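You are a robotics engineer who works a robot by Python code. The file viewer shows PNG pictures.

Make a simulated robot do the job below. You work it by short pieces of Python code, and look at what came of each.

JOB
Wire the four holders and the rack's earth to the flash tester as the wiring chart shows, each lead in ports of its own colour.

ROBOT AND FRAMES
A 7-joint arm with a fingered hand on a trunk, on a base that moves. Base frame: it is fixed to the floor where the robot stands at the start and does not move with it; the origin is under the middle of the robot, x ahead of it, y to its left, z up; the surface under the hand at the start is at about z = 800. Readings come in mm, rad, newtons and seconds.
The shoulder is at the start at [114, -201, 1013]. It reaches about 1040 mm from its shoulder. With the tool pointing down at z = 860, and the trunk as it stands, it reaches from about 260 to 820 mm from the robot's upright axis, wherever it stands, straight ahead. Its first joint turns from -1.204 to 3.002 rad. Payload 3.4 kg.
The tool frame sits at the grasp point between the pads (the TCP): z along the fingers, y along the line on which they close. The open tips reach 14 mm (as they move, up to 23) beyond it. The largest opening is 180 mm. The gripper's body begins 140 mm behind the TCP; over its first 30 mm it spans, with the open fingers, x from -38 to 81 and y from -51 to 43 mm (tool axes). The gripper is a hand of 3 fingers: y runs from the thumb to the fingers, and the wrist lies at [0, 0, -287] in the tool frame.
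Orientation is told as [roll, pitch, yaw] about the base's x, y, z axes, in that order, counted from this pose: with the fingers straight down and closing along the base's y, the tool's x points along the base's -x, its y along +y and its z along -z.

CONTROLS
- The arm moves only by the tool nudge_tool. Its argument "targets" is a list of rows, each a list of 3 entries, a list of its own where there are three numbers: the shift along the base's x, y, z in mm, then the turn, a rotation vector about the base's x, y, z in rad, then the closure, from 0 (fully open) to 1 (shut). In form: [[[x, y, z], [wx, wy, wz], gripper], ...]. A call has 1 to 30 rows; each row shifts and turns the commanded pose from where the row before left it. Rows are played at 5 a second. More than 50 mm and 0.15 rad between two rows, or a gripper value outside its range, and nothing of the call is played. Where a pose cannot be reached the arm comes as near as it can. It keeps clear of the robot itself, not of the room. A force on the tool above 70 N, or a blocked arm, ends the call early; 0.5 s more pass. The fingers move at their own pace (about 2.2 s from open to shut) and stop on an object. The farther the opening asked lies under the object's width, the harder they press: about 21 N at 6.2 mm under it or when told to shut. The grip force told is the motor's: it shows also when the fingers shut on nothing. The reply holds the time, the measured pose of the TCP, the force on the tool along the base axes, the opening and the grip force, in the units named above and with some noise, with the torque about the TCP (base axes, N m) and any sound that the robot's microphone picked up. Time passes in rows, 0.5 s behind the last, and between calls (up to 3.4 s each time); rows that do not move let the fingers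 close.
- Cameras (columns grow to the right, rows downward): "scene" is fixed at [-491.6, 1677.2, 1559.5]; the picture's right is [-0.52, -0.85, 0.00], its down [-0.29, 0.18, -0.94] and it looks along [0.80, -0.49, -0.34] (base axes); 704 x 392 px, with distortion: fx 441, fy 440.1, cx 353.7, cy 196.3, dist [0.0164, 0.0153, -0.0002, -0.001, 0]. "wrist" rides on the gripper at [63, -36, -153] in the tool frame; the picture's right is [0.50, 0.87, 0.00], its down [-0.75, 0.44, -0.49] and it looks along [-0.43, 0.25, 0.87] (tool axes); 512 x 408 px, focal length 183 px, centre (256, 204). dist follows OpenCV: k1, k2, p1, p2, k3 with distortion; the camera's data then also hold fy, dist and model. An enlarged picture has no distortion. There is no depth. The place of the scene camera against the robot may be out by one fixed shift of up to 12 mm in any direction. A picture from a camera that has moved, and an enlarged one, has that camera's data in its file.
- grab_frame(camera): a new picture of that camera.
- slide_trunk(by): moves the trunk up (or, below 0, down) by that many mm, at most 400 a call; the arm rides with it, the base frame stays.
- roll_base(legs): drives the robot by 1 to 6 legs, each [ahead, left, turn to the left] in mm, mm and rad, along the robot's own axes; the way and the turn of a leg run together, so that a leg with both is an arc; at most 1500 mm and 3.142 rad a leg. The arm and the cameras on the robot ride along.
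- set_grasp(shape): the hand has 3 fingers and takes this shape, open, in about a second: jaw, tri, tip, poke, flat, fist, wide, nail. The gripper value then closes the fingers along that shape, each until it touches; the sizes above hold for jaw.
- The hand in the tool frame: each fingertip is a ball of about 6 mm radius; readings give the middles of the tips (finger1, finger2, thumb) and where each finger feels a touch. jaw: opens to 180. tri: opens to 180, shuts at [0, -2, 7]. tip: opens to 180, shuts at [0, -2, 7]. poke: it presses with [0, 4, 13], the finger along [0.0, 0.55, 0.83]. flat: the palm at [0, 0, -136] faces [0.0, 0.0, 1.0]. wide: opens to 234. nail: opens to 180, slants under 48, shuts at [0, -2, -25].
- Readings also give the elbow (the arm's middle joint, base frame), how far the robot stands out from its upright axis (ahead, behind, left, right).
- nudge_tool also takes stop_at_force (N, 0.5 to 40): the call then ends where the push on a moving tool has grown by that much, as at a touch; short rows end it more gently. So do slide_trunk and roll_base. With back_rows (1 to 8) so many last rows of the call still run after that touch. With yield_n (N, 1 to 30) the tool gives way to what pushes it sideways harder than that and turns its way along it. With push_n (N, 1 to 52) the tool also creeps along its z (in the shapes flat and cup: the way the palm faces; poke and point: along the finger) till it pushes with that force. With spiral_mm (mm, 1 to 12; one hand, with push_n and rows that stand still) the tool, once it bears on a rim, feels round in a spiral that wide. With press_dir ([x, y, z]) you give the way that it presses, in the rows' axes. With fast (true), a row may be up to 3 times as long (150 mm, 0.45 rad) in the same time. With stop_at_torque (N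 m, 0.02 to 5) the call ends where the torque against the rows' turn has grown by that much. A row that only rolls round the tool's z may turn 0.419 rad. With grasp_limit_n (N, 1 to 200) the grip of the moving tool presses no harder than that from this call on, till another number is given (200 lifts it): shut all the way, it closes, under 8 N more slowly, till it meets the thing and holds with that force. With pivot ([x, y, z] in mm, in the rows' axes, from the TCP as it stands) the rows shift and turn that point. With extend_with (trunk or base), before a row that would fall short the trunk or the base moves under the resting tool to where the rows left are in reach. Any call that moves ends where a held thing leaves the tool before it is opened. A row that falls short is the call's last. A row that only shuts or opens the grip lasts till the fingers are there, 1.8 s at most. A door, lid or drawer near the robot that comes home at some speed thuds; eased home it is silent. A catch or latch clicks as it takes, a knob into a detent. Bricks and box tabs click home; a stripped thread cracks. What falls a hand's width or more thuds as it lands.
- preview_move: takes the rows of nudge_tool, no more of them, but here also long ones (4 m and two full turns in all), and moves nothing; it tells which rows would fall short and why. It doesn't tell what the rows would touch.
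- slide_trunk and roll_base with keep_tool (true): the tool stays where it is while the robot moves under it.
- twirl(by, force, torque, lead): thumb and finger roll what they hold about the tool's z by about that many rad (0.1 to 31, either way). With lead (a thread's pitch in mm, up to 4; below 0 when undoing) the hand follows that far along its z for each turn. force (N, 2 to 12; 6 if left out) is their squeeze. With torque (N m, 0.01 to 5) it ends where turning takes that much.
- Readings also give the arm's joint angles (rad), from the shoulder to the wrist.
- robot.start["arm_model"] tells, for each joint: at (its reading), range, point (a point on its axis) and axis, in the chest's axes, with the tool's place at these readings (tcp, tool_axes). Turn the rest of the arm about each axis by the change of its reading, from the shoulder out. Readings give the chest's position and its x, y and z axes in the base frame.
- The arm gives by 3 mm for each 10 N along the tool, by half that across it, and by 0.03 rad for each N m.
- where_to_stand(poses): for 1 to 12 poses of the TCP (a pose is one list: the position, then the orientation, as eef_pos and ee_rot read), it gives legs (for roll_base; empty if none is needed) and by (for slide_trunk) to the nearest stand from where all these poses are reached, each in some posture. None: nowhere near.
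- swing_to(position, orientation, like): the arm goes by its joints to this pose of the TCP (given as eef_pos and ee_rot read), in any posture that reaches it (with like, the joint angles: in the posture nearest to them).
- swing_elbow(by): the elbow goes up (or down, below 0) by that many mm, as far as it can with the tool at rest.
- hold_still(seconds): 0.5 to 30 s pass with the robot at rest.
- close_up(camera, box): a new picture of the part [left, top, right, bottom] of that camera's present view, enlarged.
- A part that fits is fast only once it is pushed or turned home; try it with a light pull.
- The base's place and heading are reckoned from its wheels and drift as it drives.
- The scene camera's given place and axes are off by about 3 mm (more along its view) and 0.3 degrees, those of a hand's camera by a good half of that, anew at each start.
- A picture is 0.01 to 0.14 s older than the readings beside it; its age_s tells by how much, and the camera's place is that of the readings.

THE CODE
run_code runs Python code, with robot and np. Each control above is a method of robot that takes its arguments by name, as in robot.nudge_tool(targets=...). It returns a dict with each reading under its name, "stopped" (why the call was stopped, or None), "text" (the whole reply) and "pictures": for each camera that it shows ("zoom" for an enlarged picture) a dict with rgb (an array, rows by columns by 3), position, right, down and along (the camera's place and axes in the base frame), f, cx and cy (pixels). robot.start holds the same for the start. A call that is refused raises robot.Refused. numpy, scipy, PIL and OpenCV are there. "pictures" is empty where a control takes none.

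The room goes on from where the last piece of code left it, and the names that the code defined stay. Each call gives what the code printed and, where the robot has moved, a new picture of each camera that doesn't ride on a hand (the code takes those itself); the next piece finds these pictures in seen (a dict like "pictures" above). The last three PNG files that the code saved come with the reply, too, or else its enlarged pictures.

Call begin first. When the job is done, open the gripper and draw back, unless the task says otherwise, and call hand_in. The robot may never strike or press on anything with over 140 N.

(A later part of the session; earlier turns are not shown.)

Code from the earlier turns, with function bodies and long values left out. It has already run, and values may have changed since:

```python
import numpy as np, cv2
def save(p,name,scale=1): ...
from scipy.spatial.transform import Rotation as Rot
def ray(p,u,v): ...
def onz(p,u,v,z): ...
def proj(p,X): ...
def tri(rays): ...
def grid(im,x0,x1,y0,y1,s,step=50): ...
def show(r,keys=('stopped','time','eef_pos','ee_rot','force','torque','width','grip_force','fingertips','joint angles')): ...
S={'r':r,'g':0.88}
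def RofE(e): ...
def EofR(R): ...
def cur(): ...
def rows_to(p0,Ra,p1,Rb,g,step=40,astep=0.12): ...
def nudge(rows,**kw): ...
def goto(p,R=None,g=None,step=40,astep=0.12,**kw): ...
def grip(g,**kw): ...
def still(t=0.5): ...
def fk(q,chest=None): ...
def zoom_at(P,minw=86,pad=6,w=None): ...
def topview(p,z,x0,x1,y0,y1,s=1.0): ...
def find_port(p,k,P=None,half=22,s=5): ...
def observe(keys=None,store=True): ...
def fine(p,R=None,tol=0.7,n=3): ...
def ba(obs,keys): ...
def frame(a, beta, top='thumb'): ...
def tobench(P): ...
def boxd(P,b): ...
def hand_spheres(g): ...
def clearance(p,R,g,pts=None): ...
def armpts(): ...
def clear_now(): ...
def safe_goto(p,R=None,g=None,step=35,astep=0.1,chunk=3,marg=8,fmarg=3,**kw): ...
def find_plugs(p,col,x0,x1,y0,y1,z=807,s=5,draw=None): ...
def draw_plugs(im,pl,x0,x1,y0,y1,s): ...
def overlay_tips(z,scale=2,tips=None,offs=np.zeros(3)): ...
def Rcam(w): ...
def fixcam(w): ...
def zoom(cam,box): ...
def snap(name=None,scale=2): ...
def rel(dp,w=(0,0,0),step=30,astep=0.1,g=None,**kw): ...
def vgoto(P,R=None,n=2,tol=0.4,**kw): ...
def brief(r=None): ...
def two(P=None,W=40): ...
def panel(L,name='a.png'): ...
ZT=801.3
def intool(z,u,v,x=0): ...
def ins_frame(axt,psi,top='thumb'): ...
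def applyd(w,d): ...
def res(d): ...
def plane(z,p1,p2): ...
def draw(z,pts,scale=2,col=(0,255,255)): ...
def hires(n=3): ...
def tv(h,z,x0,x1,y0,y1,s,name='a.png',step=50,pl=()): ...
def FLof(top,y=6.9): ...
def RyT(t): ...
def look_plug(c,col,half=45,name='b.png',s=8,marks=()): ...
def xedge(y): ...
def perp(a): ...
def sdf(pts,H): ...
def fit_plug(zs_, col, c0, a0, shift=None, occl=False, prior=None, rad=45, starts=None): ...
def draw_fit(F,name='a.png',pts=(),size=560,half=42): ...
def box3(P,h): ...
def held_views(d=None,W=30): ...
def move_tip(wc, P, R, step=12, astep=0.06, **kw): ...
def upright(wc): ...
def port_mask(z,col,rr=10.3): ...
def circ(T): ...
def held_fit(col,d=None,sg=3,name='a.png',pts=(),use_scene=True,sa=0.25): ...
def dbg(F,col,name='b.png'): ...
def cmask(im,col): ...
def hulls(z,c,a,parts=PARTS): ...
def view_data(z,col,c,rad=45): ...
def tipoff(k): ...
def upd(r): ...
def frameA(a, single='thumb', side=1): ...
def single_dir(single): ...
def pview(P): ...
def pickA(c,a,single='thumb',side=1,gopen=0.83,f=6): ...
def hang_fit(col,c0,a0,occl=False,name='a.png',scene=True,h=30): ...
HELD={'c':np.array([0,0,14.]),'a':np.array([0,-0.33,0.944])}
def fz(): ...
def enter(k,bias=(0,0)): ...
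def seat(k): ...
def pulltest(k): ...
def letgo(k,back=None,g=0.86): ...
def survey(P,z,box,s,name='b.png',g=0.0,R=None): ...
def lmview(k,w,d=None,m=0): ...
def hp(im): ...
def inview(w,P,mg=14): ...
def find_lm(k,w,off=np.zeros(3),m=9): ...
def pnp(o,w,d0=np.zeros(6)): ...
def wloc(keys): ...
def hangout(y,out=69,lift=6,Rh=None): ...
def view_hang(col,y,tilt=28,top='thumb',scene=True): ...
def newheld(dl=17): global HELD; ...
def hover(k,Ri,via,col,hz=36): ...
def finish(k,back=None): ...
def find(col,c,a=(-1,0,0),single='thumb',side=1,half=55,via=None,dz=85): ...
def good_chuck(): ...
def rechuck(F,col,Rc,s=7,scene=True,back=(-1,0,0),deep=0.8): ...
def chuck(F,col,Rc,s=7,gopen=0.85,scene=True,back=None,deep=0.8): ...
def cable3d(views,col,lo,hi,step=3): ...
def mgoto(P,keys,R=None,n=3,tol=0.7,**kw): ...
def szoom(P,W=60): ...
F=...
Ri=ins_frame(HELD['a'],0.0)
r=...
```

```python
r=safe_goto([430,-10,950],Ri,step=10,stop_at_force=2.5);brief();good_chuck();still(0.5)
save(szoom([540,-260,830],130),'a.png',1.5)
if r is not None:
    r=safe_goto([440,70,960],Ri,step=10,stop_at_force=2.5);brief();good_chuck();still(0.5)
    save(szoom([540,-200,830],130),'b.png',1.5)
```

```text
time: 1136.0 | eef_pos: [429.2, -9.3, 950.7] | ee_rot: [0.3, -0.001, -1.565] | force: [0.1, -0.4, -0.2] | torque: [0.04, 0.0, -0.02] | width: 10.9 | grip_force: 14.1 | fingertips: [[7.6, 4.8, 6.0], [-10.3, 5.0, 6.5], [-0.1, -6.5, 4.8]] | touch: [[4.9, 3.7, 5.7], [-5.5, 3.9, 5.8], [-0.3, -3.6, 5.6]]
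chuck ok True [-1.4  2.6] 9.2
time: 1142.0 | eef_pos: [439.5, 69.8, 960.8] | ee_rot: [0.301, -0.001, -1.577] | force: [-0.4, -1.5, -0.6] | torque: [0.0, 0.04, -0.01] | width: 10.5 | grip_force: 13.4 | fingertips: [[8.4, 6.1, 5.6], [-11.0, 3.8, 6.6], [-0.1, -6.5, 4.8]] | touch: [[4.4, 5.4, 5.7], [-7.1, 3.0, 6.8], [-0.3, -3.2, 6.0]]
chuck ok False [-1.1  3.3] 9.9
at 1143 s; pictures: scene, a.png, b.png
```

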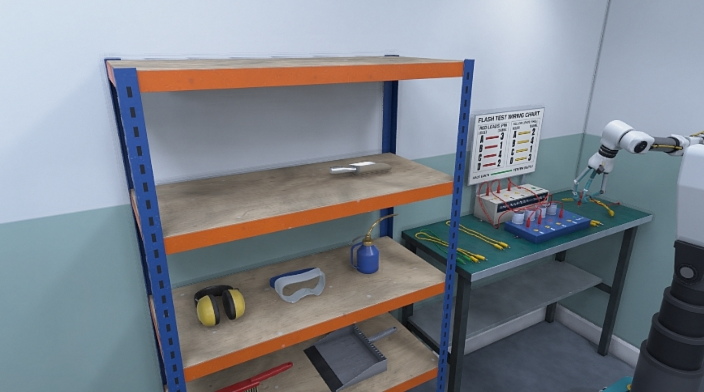

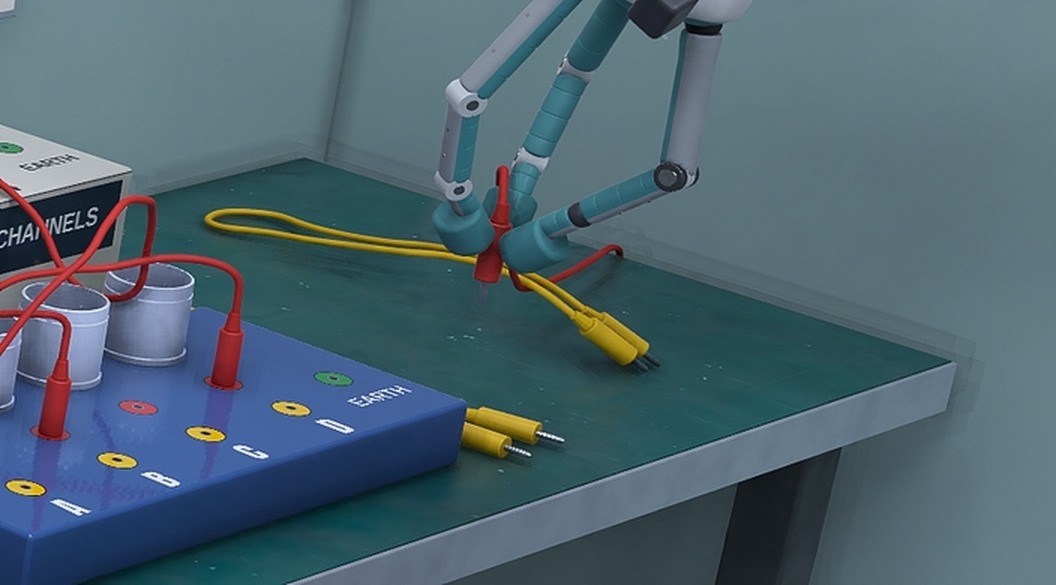

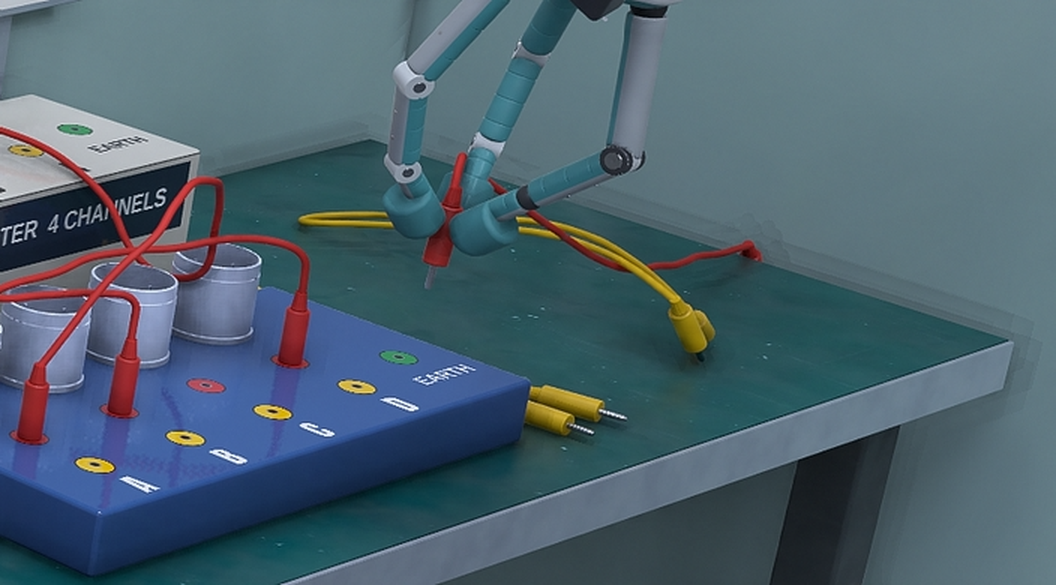

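```python
r=still(1.0);brief()
save(szoom([530,-420,815],60),'b.png',1.5)
h=hires(3);save(h,'a.png',0.8)
```

```text
NOTE: heard: thud
time: 1145.3 | eef_pos: [439.4, 70.0, 960.0] | ee_rot: [0.301, -0.001, -1.575] | force: [0.6, 0.3, 0.4] | mean force: [-0.15, 0.23, -0.06] | torque: [0.02, 0.01, 0.0] | width: 0.0 | grip_force: 14.0 | fingertips: [[1.6, 3.5, 6.9], [-5.8, 1.0, 6.6], [0.0, -4.2, 5.8]] | heard: thud
at 1146 s; pictures: scene, b.png, a.png
```

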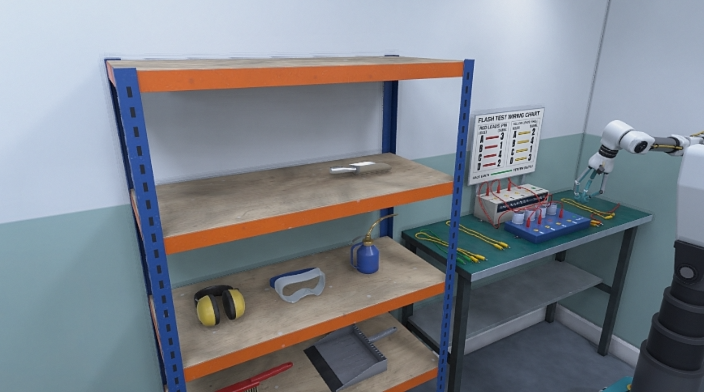

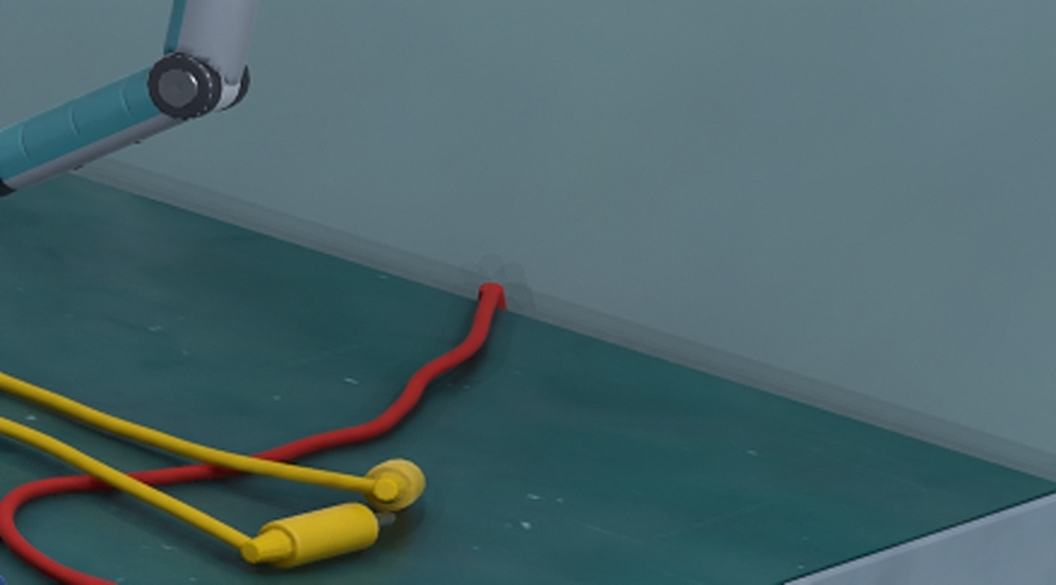

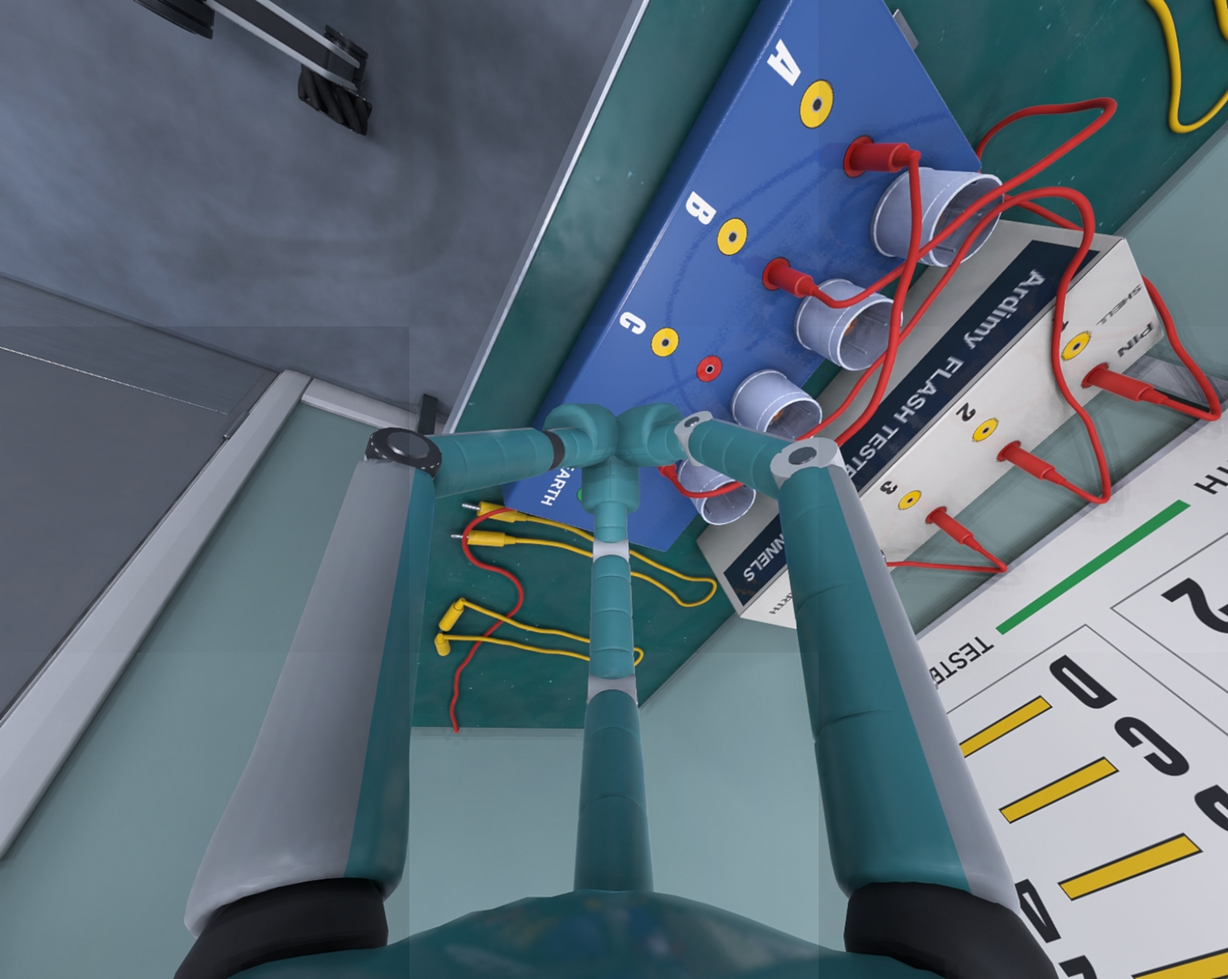

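```python
MIS=['4th red lead: far plug pushed over the bench right edge (hung by cable); held plug slipped, fell ~130 mm (thud) at t=1144']
safe_goto([440,40,1020],Ri,g=0.3)
h=survey([520,-220,1040],ZT+4,(380,830,-490,-20),2.1,'a.png',g=0.0,R=frame([-1,0,0],np.radians(-5),'thumb'))
save(h,'c.png',0.8)
save(szoom([540,-200,830],130),'b.png',1.5)
```

```text
at 1152 s; pictures: scene, a.png, c.png, b.png
```

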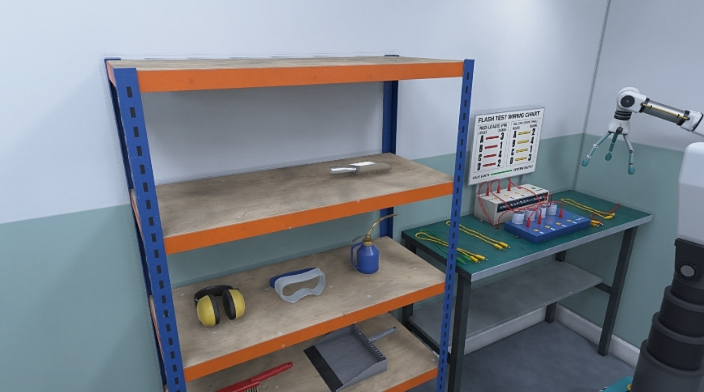

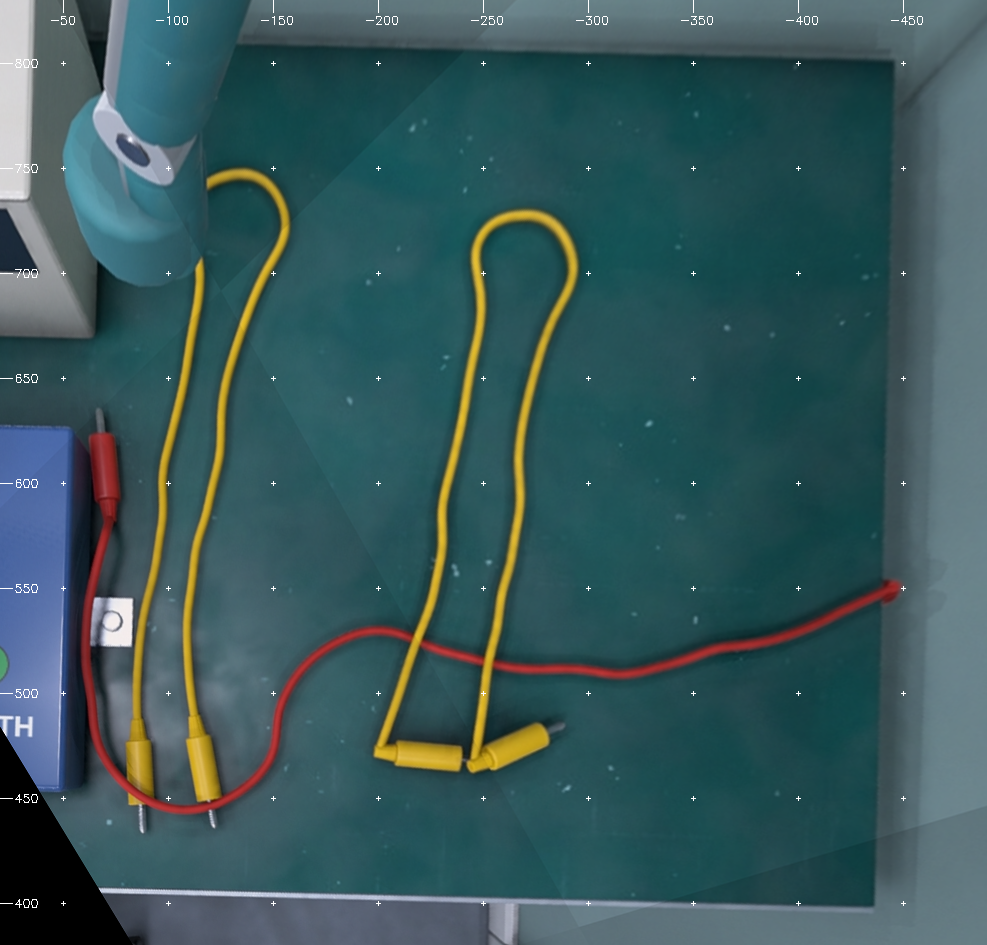

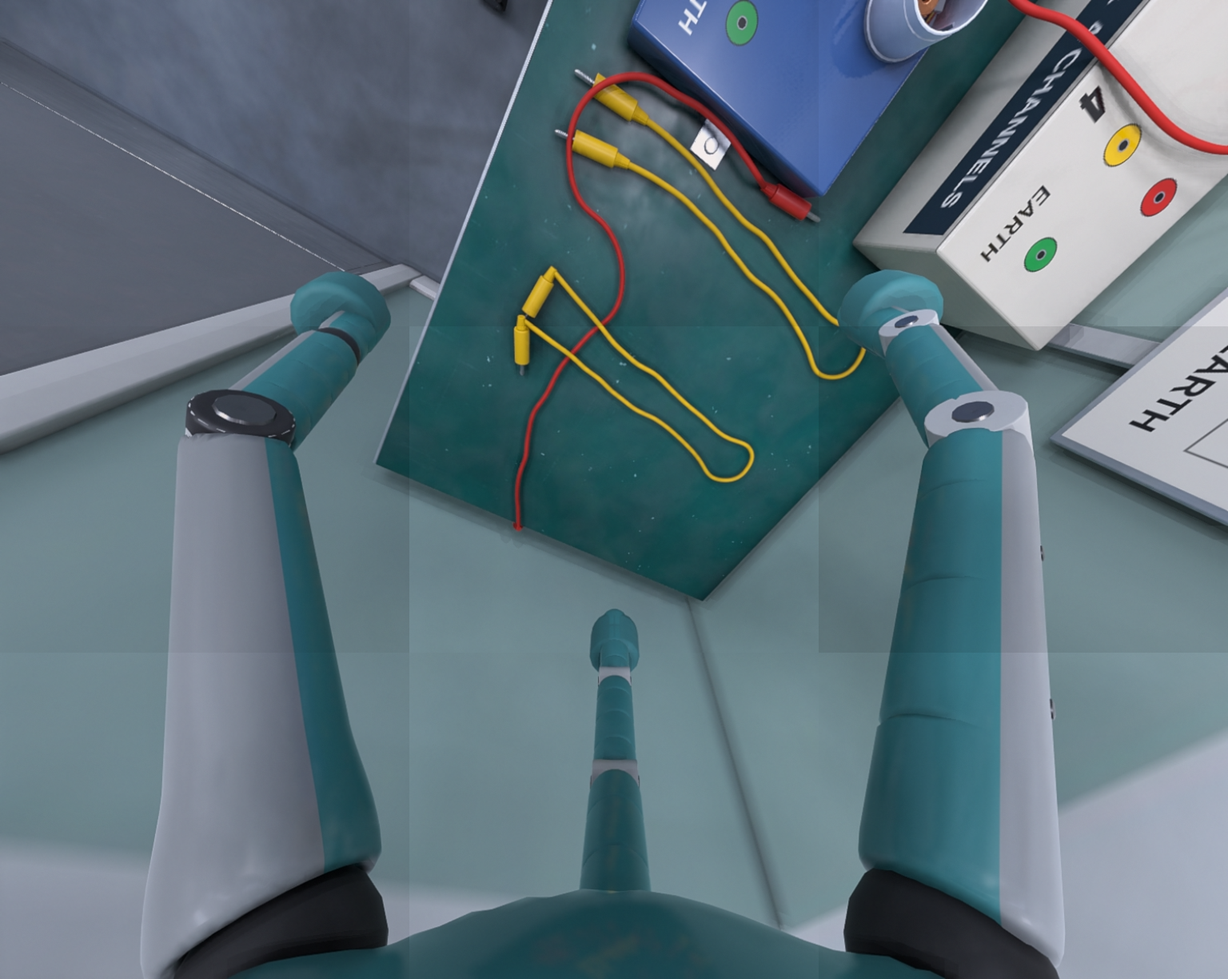

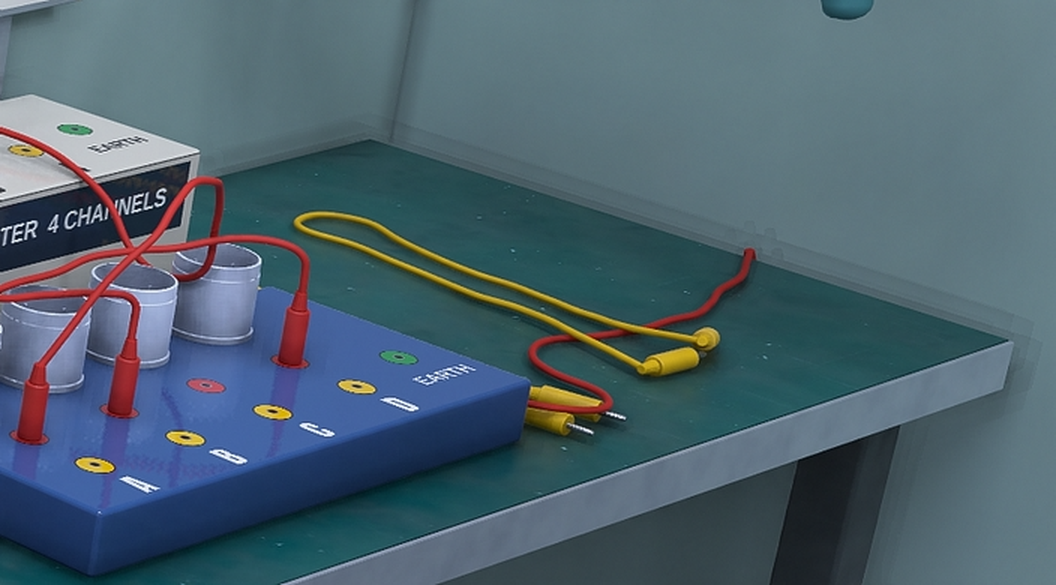

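```python
pl=find('Y',[474,-268],a=(0.37,-0.93,0),single='thumb',side=-1)
```

```text
{'finger': (87.8, 'table'), 'palm': (135.3, 'rwall'), 'wrist': (115.0, 'rwall'), 'camera': (208.6, 'rwall'), 'forearm': (78.7, 'rwall'), 'upperarm': (85.7, 'rwall')} [1.182, 1.292, -1.194, 1.663, 1.45, -1.545, -0.03]
[([475.7, -262.0, 807.3], [0.359, -0.933, 0.0]), ([470.0, -225.1, 807.3], [-0.096, -0.995, 0.0])]
at 1154 s; pictures: scene, a.png
```

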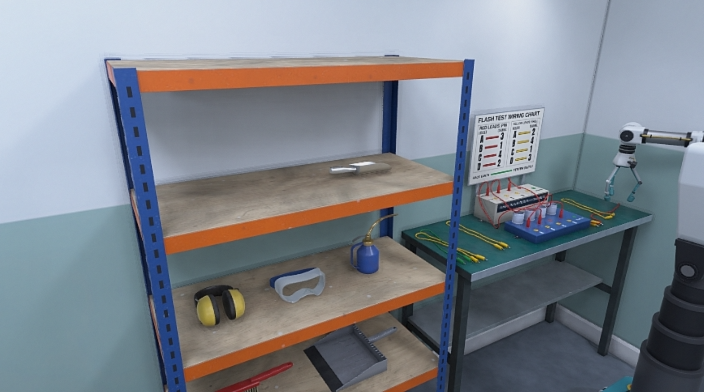

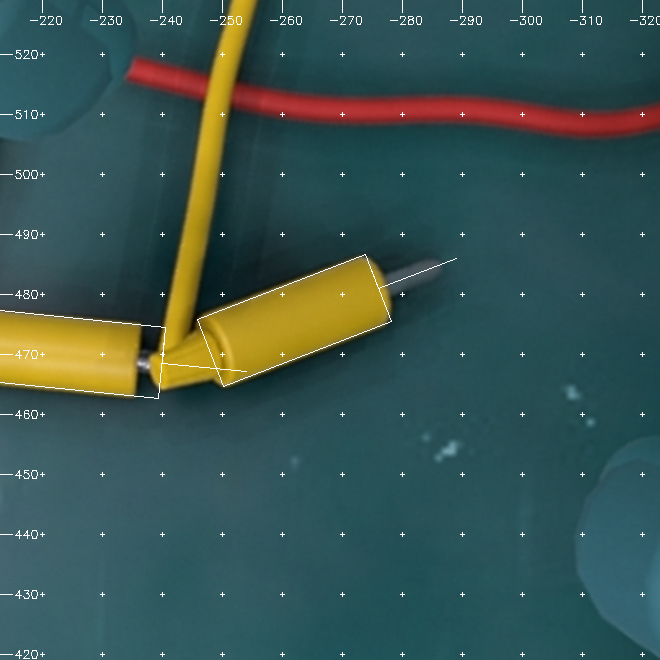

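```python
c,a=pl[0];c=c+a*1.0
Ra=frameA(a,'f2',1)
r=safe_goto(c+[0,0,70],Ra,g=0.7);print(clear_now(),S['r']['joint angles'])
Ra=pickA(c,a,'f2',1)
r=upd(robot.nudge_tool(targets=[[[0,0,0],[0,0,0],1.0]]*4,grasp_limit_n=6));brief()
panel([two()],'a.png')
```

```text
{'finger': (74.2, 'table'), 'palm': (148.7, 'rwall'), 'wrist': (129.0, 'rwall'), 'camera': (144.8, 'rwall'), 'forearm': (75.7, 'rwall'), 'upperarm': (82.7, 'rwall')} [1.187, 1.316, -1.246, 1.728, 1.445, -1.503, -1.019]
plan {'finger': (10.5, 'table'), 'palm': (127.8, 'table'), 'wrist': (129.0, 'rwall'), 'camera': (145.3, 'rwall')}
aim [ 0.6  0.4 15.4]
STOP: stopped in row 11: the force on the tool changed by as much as was ask
down [ 0.5  0.9 -0.9]
time: 1168.0 | eef_pos: [473.7, -263.7, 814.9] | ee_rot: [0.006, -0.005, -0.155] | force: [-0.7, 0.5, 0.7] | mean force: [0.13, 0.0, 0.57] | torque: [-0.03, -0.02, 0.03] | width: 6.9 | grip_force: 0.0 | fingertips: [[5.0, 1.6, 6.1], [-5.1, 2.6, 5.6], [0.1, -5.9, 5.9]]
time: 1169.0 | eef_pos: [474.6, -263.7, 816.1] | ee_rot: [0.006, -0.007, -0.155] | force: [0.9, -1.0, 2.6] | mean force: [-0.24, -0.41, 2.38] | torque: [-0.01, 0.0, -0.01] | width: 0.0 | grip_force: 5.8 | fingertips: [[4.1, 3.1, 7.6], [-4.2, 2.2, 9.4], [0.0, -4.8, 8.4]]
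at 1169 s; pictures: scene, a.png
```

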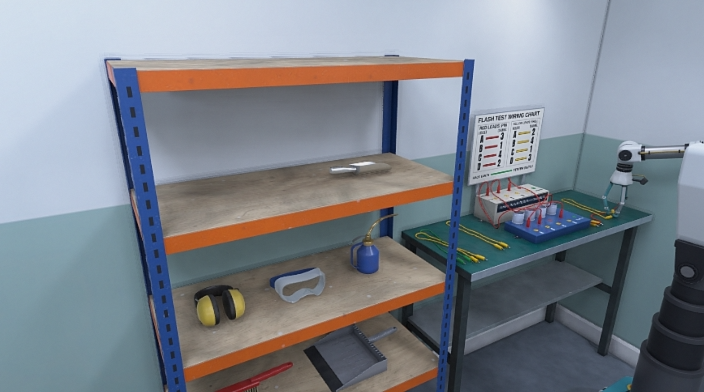

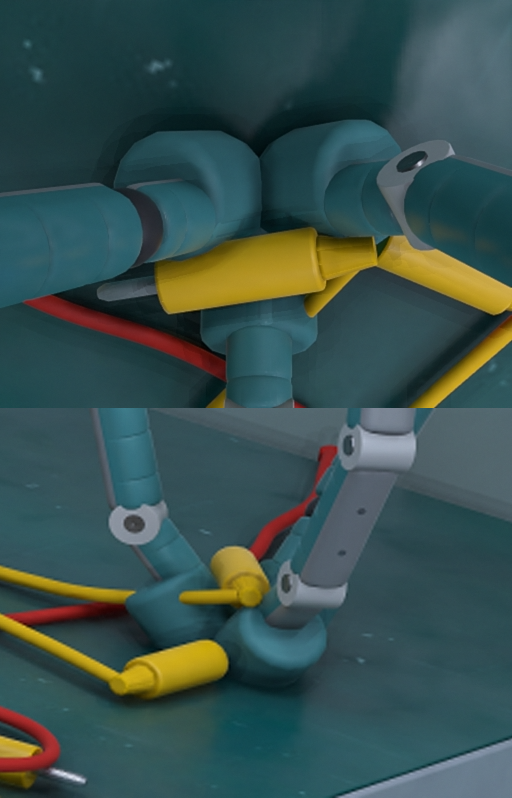

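```python
r=rel([-2,0,8],step=3)
Rh=frameA([-1,0,0],'f2',1);w=snap()
dw=Rot.from_matrix(Rh@w['R'].T).as_rotvec();print(dw)
r=rel(np.array([xedge(-262)-30,-262,ZT+22])-w['tcp'],dw,step=7,astep=0.08);brief();print(clear_now(),S['r']['joint angles'])
panel([two()],'a.png');save(szoom([500,-280,810],110),'b.png',1.5)
```

```text
[-1.54993794e-04  8.95922058e-03 -1.93857487e+00]
time: 1175.5 | eef_pos: [367.6, -261.7, 823.0] | ee_rot: [0.002, 0.007, -2.092] | force: [-0.9, -0.1, 0.7] | torque: [0.03, 0.0, -0.01] | width: 0.0 | grip_force: 6.1 | fingertips: [[4.1, 3.1, 7.6], [-4.1, 2.3, 8.8], [0.0, -4.8, 8.4]]
{'finger': (22.6, 'table'), 'palm': (137.8, 'table'), 'wrist': (127.3, 'rwall'), 'camera': (159.6, 'table'), 'forearm': (52.5, 'rwall'), 'upperarm': (59.5, 'rwall')} [0.967, 1.562, -1.272, 2.018, 1.408, -1.26, 0.998]
at 1176 s; pictures: scene, a.png, b.png
```

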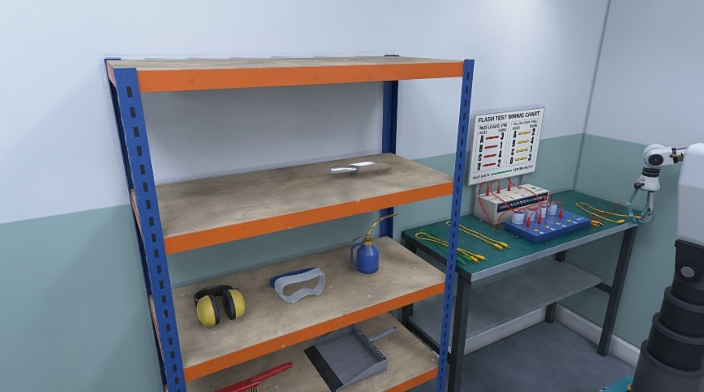

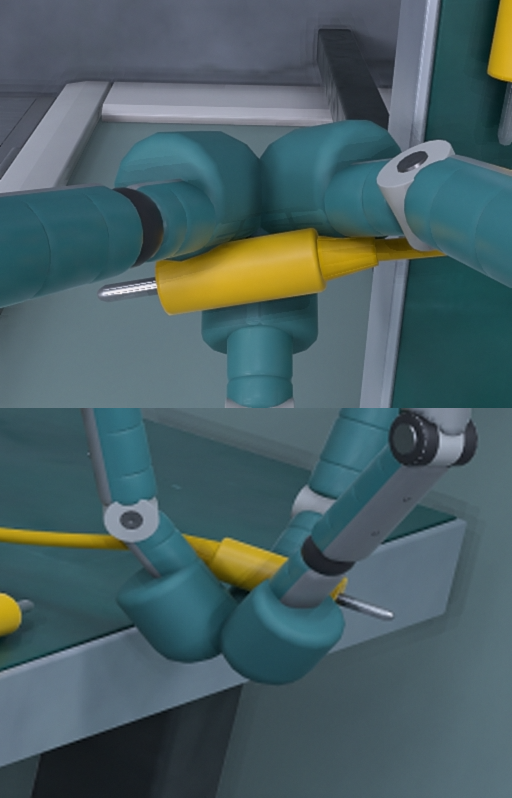

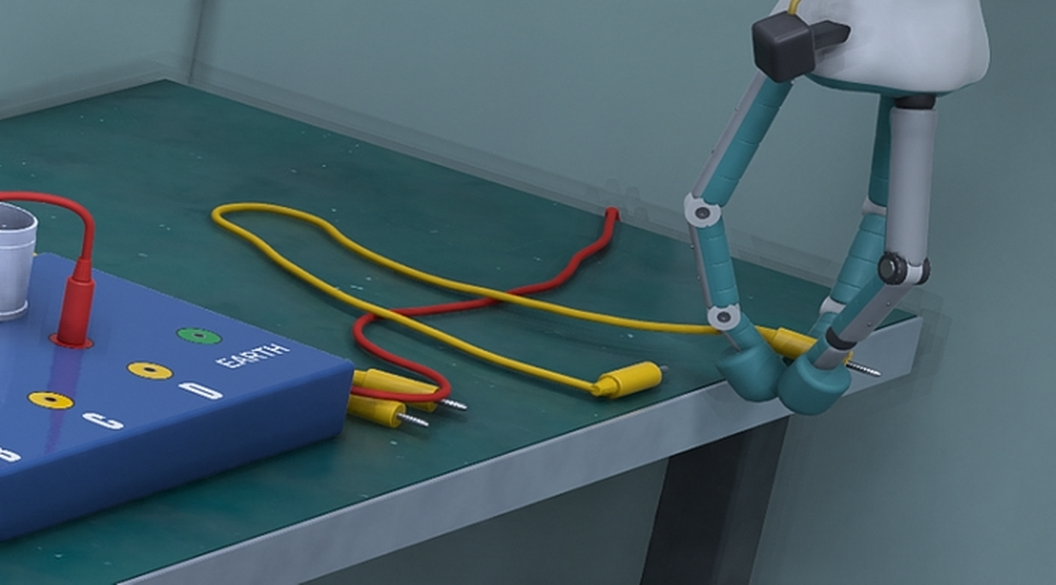

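```python
w=snap()
r=rel(np.array([468,-280,ZT+22])-w['tcp'],step=7)
r=rel([0,0,-10],step=2,stop_at_force=1.5);brief()
rel([0,0,1],step=2)
for g in [0.94,0.88,0.82,0.76]: rel([0,0,0],g=g)
still(0.5);rel([0,0,60],step=10);still(0.5)
save(szoom([500,-280,810],110),'b.png',1.5)
h=hires(3);tv(h,ZT+5,380,720,-400,-120,2.6,'a.png')
```

```text
STOP: stopped in row 4: the held thing left the tool; the commanded pose is 
time: 1180.7 | eef_pos: [466.5, -282.4, 820.2] | ee_rot: [0.0, 0.007, -2.092] | force: [-0.2, 1.0, 0.4] | torque: [-0.01, 0.0, -0.03] | width: 0.0 | grip_force: 6.5 | fingertips: [[4.6, 3.6, 8.4], [-4.6, 1.1, 7.8], [-0.4, -3.1, 7.7]] | stopped in row 4: the held thing left the tool; the commanded pose is now the measured one
at 1187 s; pictures: scene, b.png, a.png
```

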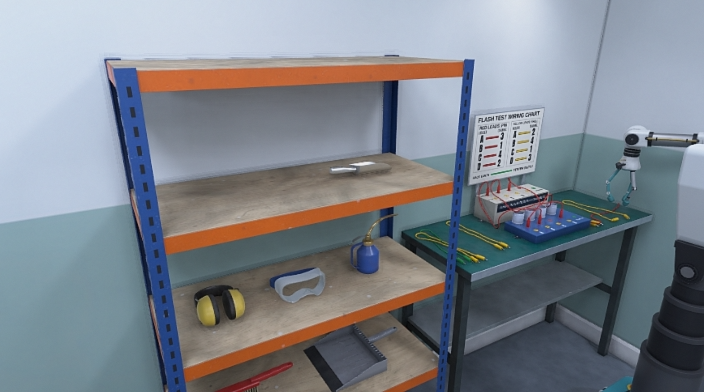

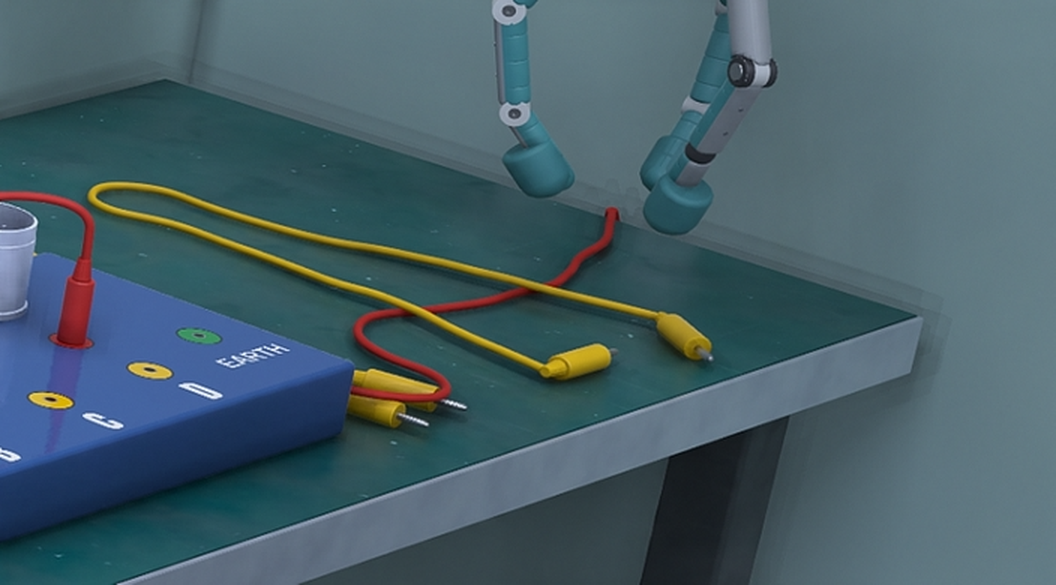

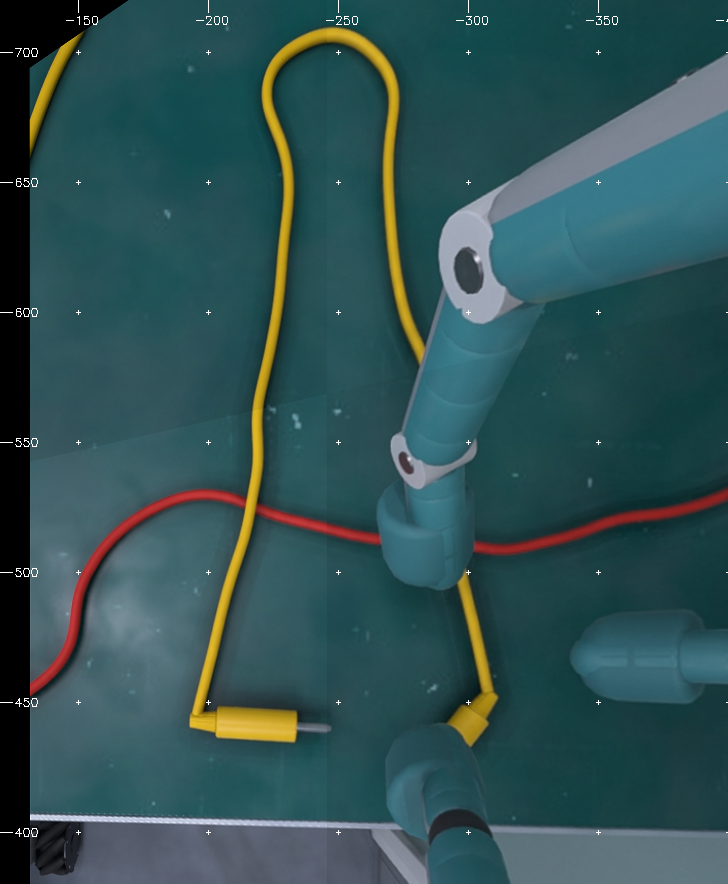

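```python
Rv=frame([-1,0,0],0.0,'thumb')
print(clearance(np.array([755,-330,815.]),Rv,0.97))
r=safe_goto([560,-260,900],Rv,g=0.6)
r=safe_goto([680,-247,860],Rv,g=0.97);print(clear_now())
w=vgoto([680,-247,828],Rv,n=2,step=10)
r=rel([0,0,-20],step=2,stop_at_force=1.5);print(snap()['tcp'],fz())
rel([0,0,0.8],step=1);print(fz())
r=rel([30,-8,0],step=4,stop_at_force=4);brief()
panel([two()],'a.png');save(szoom([600,-280,810],110),'b.png',1.5)
```

```text
{'finger': (9.2, 'table'), 'palm': (10.6, 'backwall'), 'wrist': (-9.4, 'backwall'), 'camera': (77.2, 'backwall')}
PREVIEW would fall short: row 1 (row 1: the arm is stretched; short by 5.0 mm and 0.0 rad; the last pose is in reach with the trunk moved by -50.0 mm; with extend_with the robot looks for a place from which the rows are in reach)
fingertips at the last pose, as now bent (base frame): [[701.0, -210.0, 853.0], [701.0, -283.0, 853.0], [638.0, -246.0, 852.0]]
{'finger': (94.5, 'table'), 'palm': (155.0, 'rwall'), 'wrist': (135.2, 'rwall'), 'camera': (221.1, 'tester'), 'forearm': (114.3, 'rwall'), 'upperarm': (121.3, 'rwall')}
NOTE: out of reach, approached as far as the arm can: row 15 (row 15: the arm is stretched; short by 11.0 mm and 0.0 rad)
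NOTE: out of reach, approached as far as the arm can: row 1 (row 1: the arm is stretched; short by 7.0 mm and 0.0 rad)
NOTE: out of reach, approached as far as the arm can: row 10 (row 10: the arm is stretched; short by 3.0 mm and 0.0 rad)
STOP: stopped in row 10: the force on the tool changed by as much as was ask
[ 671.55638616 -248.01853316  816.50629849] 2.57
1.67
NOTE: out of reach, approached as far as the arm can: row 1 (row 1: the arm is stretched; short by 3.0 mm and 0.0 rad)
time: 1199.2 | eef_pos: [671.6, -248.4, 815.2] | ee_rot: [0.003, -0.003, -1.572] | force: [-1.0, -0.3, 1.5] | torque: [-0.03, 0.03, -0.02] | width: 4.7 | grip_force: 0.0 | fingertips: [[8.0, 4.4, 6.3], [-8.0, 3.9, 6.8], [0.2, -8.9, 7.5]] | touch: [[8.0, 3.7, 14.7], -, [1.7, -9.7, 14.6]] | out of reach, approached as far as the arm can: row 1 (row 1: the arm is stretched; short by 3.0 mm and 0.0 rad)
at 1199 s; pictures: scene, a.png, b.png
```

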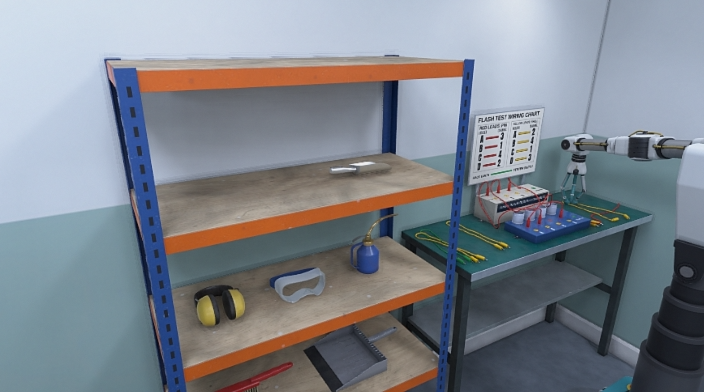

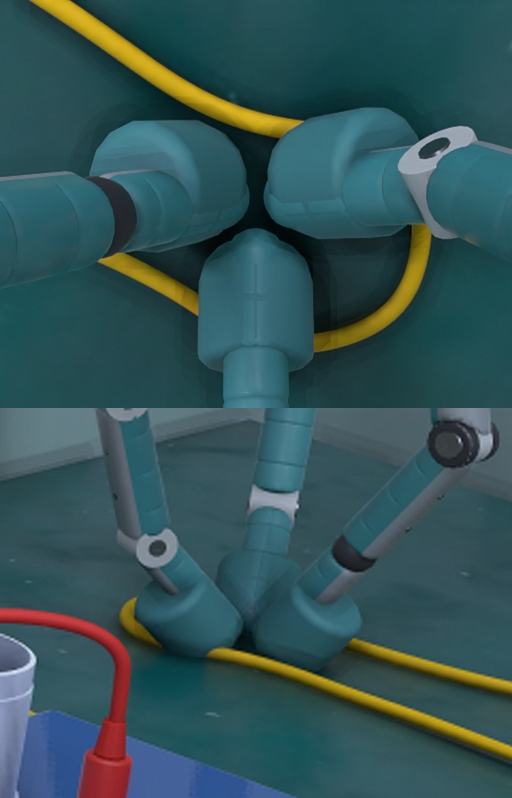

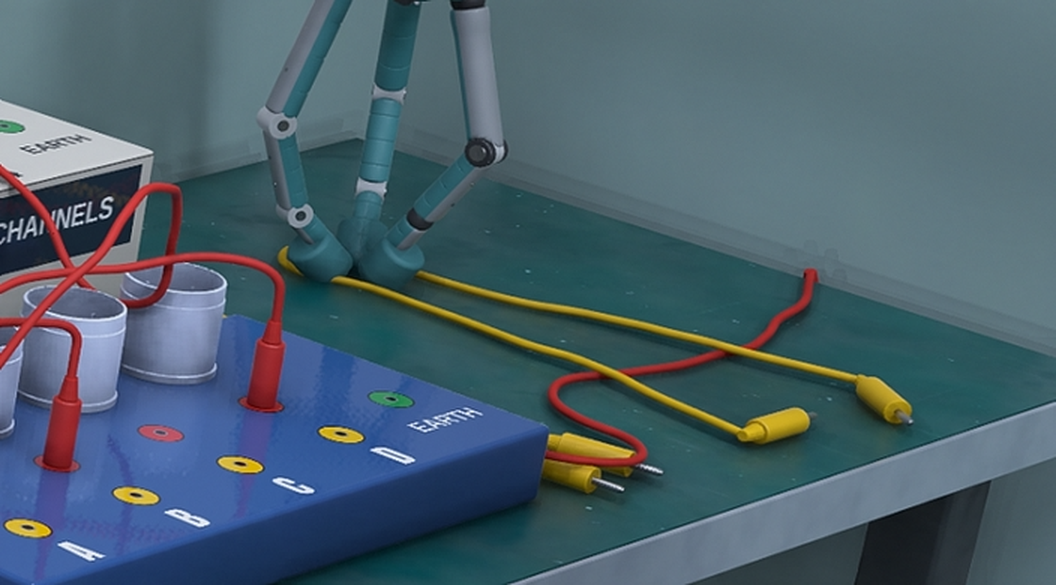

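```python
rel([-10,0,25],step=8)
Rt=frame([-1,0,0],np.radians(-26),'thumb')
r=safe_goto([690,-247,840],Rt,g=0.9,step=10);still(0.5)
def thumbw(i=2):
    w=snap();return w['tcp']+w['R']@np.array(S['r']['fingertips'][i])
print(thumbw(),thumbw(0),clear_now())
p0,R0_=cur();print(robot.preview_move(targets=[[[85,0,-22],[0,0,0],0.9]])['text'][:200]);print(clearance(p0+[85,0,-22],Rt,0.9))
```

```text
[ 680.35726328 -244.47121905  823.49948965] [ 700.92055409 -231.23904891  835.03864825] {'finger': (22.0, 'table'), 'palm': (134.1, 'table'), 'wrist': (149.3, 'rwall'), 'camera': (122.6, 'tester'), 'forearm': (126.4, 'rwall'), 'upperarm': (133.4, 'rwall')}
every row is in reach
fingertips at the last pose, as now bent (base frame): [[786.0, -234.0, 814.0], [785.0, -260.0, 814.0], [766.0, -247.0, 803.0]]
{'finger': (-0.1, 'table'), 'palm': (63.6, 'backwall'), 'wrist': (97.1, 'backwall'), 'camera': (90.3, 'tester')}
at 1205 s; pictures: scene
```

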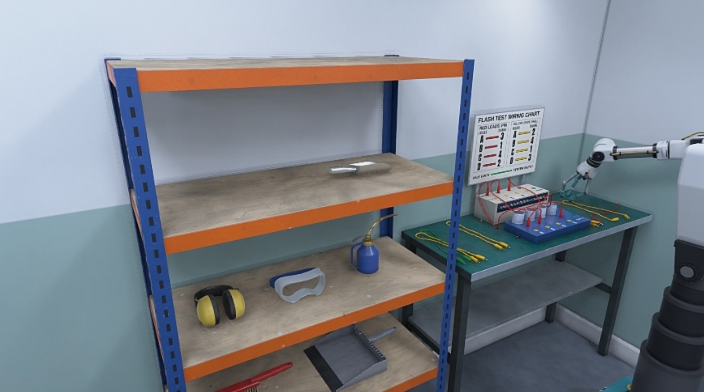

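```python
r=rel([0,0,-22],step=1.5,stop_at_force=1.5);print(thumbw(),fz())
for i in range(4):
    if fz()<0.8: break
    rel([0,0,0.5],step=1)
r=rel([40,0,0],step=4,stop_at_force=3);brief();print(thumbw())
panel([two()],'a.png');save(szoom([600,-280,810],110),'b.png',1.5)
```

```text
STOP: stopped in row 15: the force on the tool changed by as much as was ask
[ 680.99080384 -244.17474734  808.26969617] 0.2
time: 1211.9 | eef_pos: [730.2, -247.0, 820.1] | ee_rot: [0.451, -0.001, -1.573] | force: [-1.8, -0.2, 3.1] | torque: [0.02, 0.1, -0.01] | width: 17.5 | grip_force: 0.1 | fingertips: [[13.0, 8.1, 6.6], [-13.1, 6.7, 7.4], [0.3, -15.5, 7.1]] | touch: [-, -, [0.8, -17.1, 14.6]]
[ 719.84314724 -244.57334622  807.30517382]
at 1212 s; pictures: scene, a.png, b.png
```

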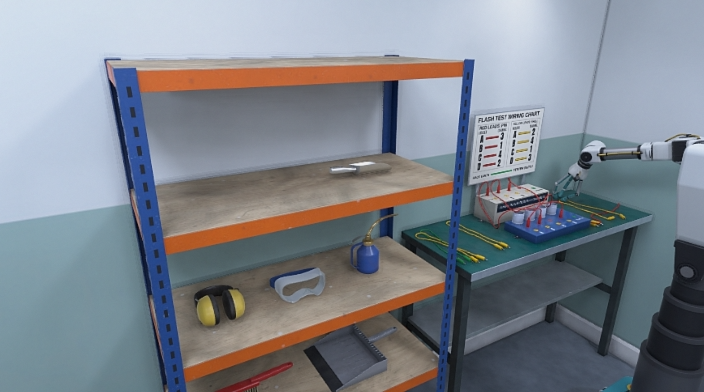

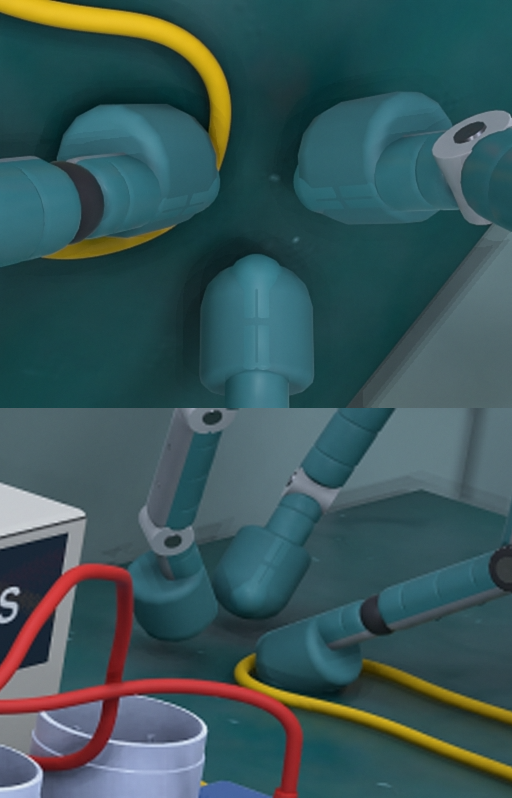

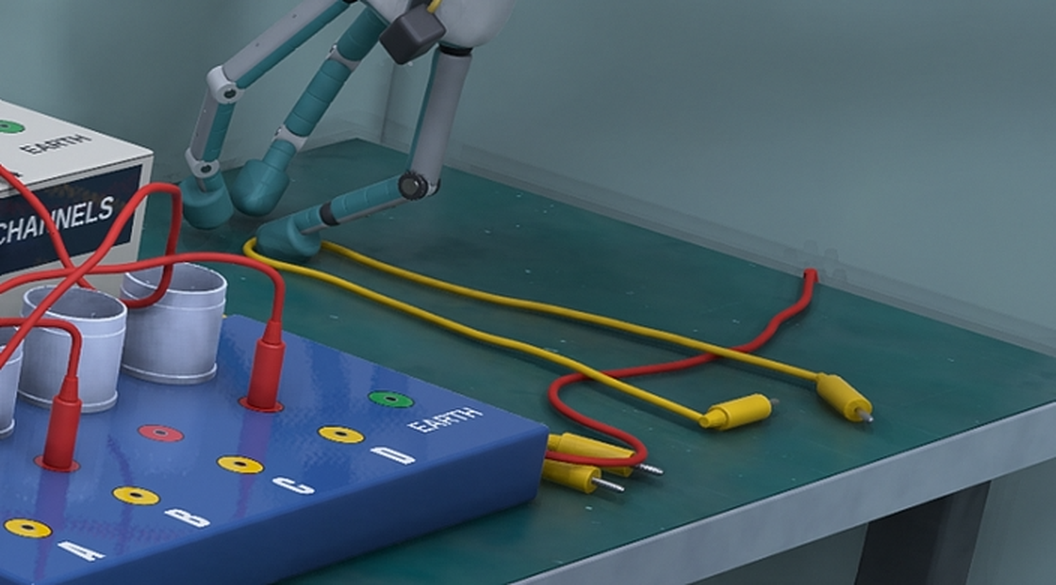

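```python
rel([0,0,0.6],step=1)
r=rel([45,0,0.6],step=4,stop_at_force=3);brief();print(thumbw())
rel([-10,0,0.5],step=4);rel([-10,0,50],step=10)
h=survey([540,-260,980],ZT+5,(400,800,-460,-140),2.4,'a.png',g=0.0,R=frame([-1,0,0],np.radians(-5),'thumb'))
save(szoom([600,-280,810],110),'b.png',1.5)
```

```text
time: 1216.2 | eef_pos: [778.9, -246.6, 820.8] | ee_rot: [0.451, -0.001, -1.573] | force: [0.0, 0.1, -0.4] | torque: [0.01, 0.03, -0.04] | width: 17.2 | grip_force: 0.1 | fingertips: [[13.0, 8.1, 6.6], [-13.1, 6.7, 7.4], [0.3, -15.5, 7.1]]
[ 766.35919255 -244.14628905  806.79345557]
at 1224 s; pictures: scene, a.png, b.png
```

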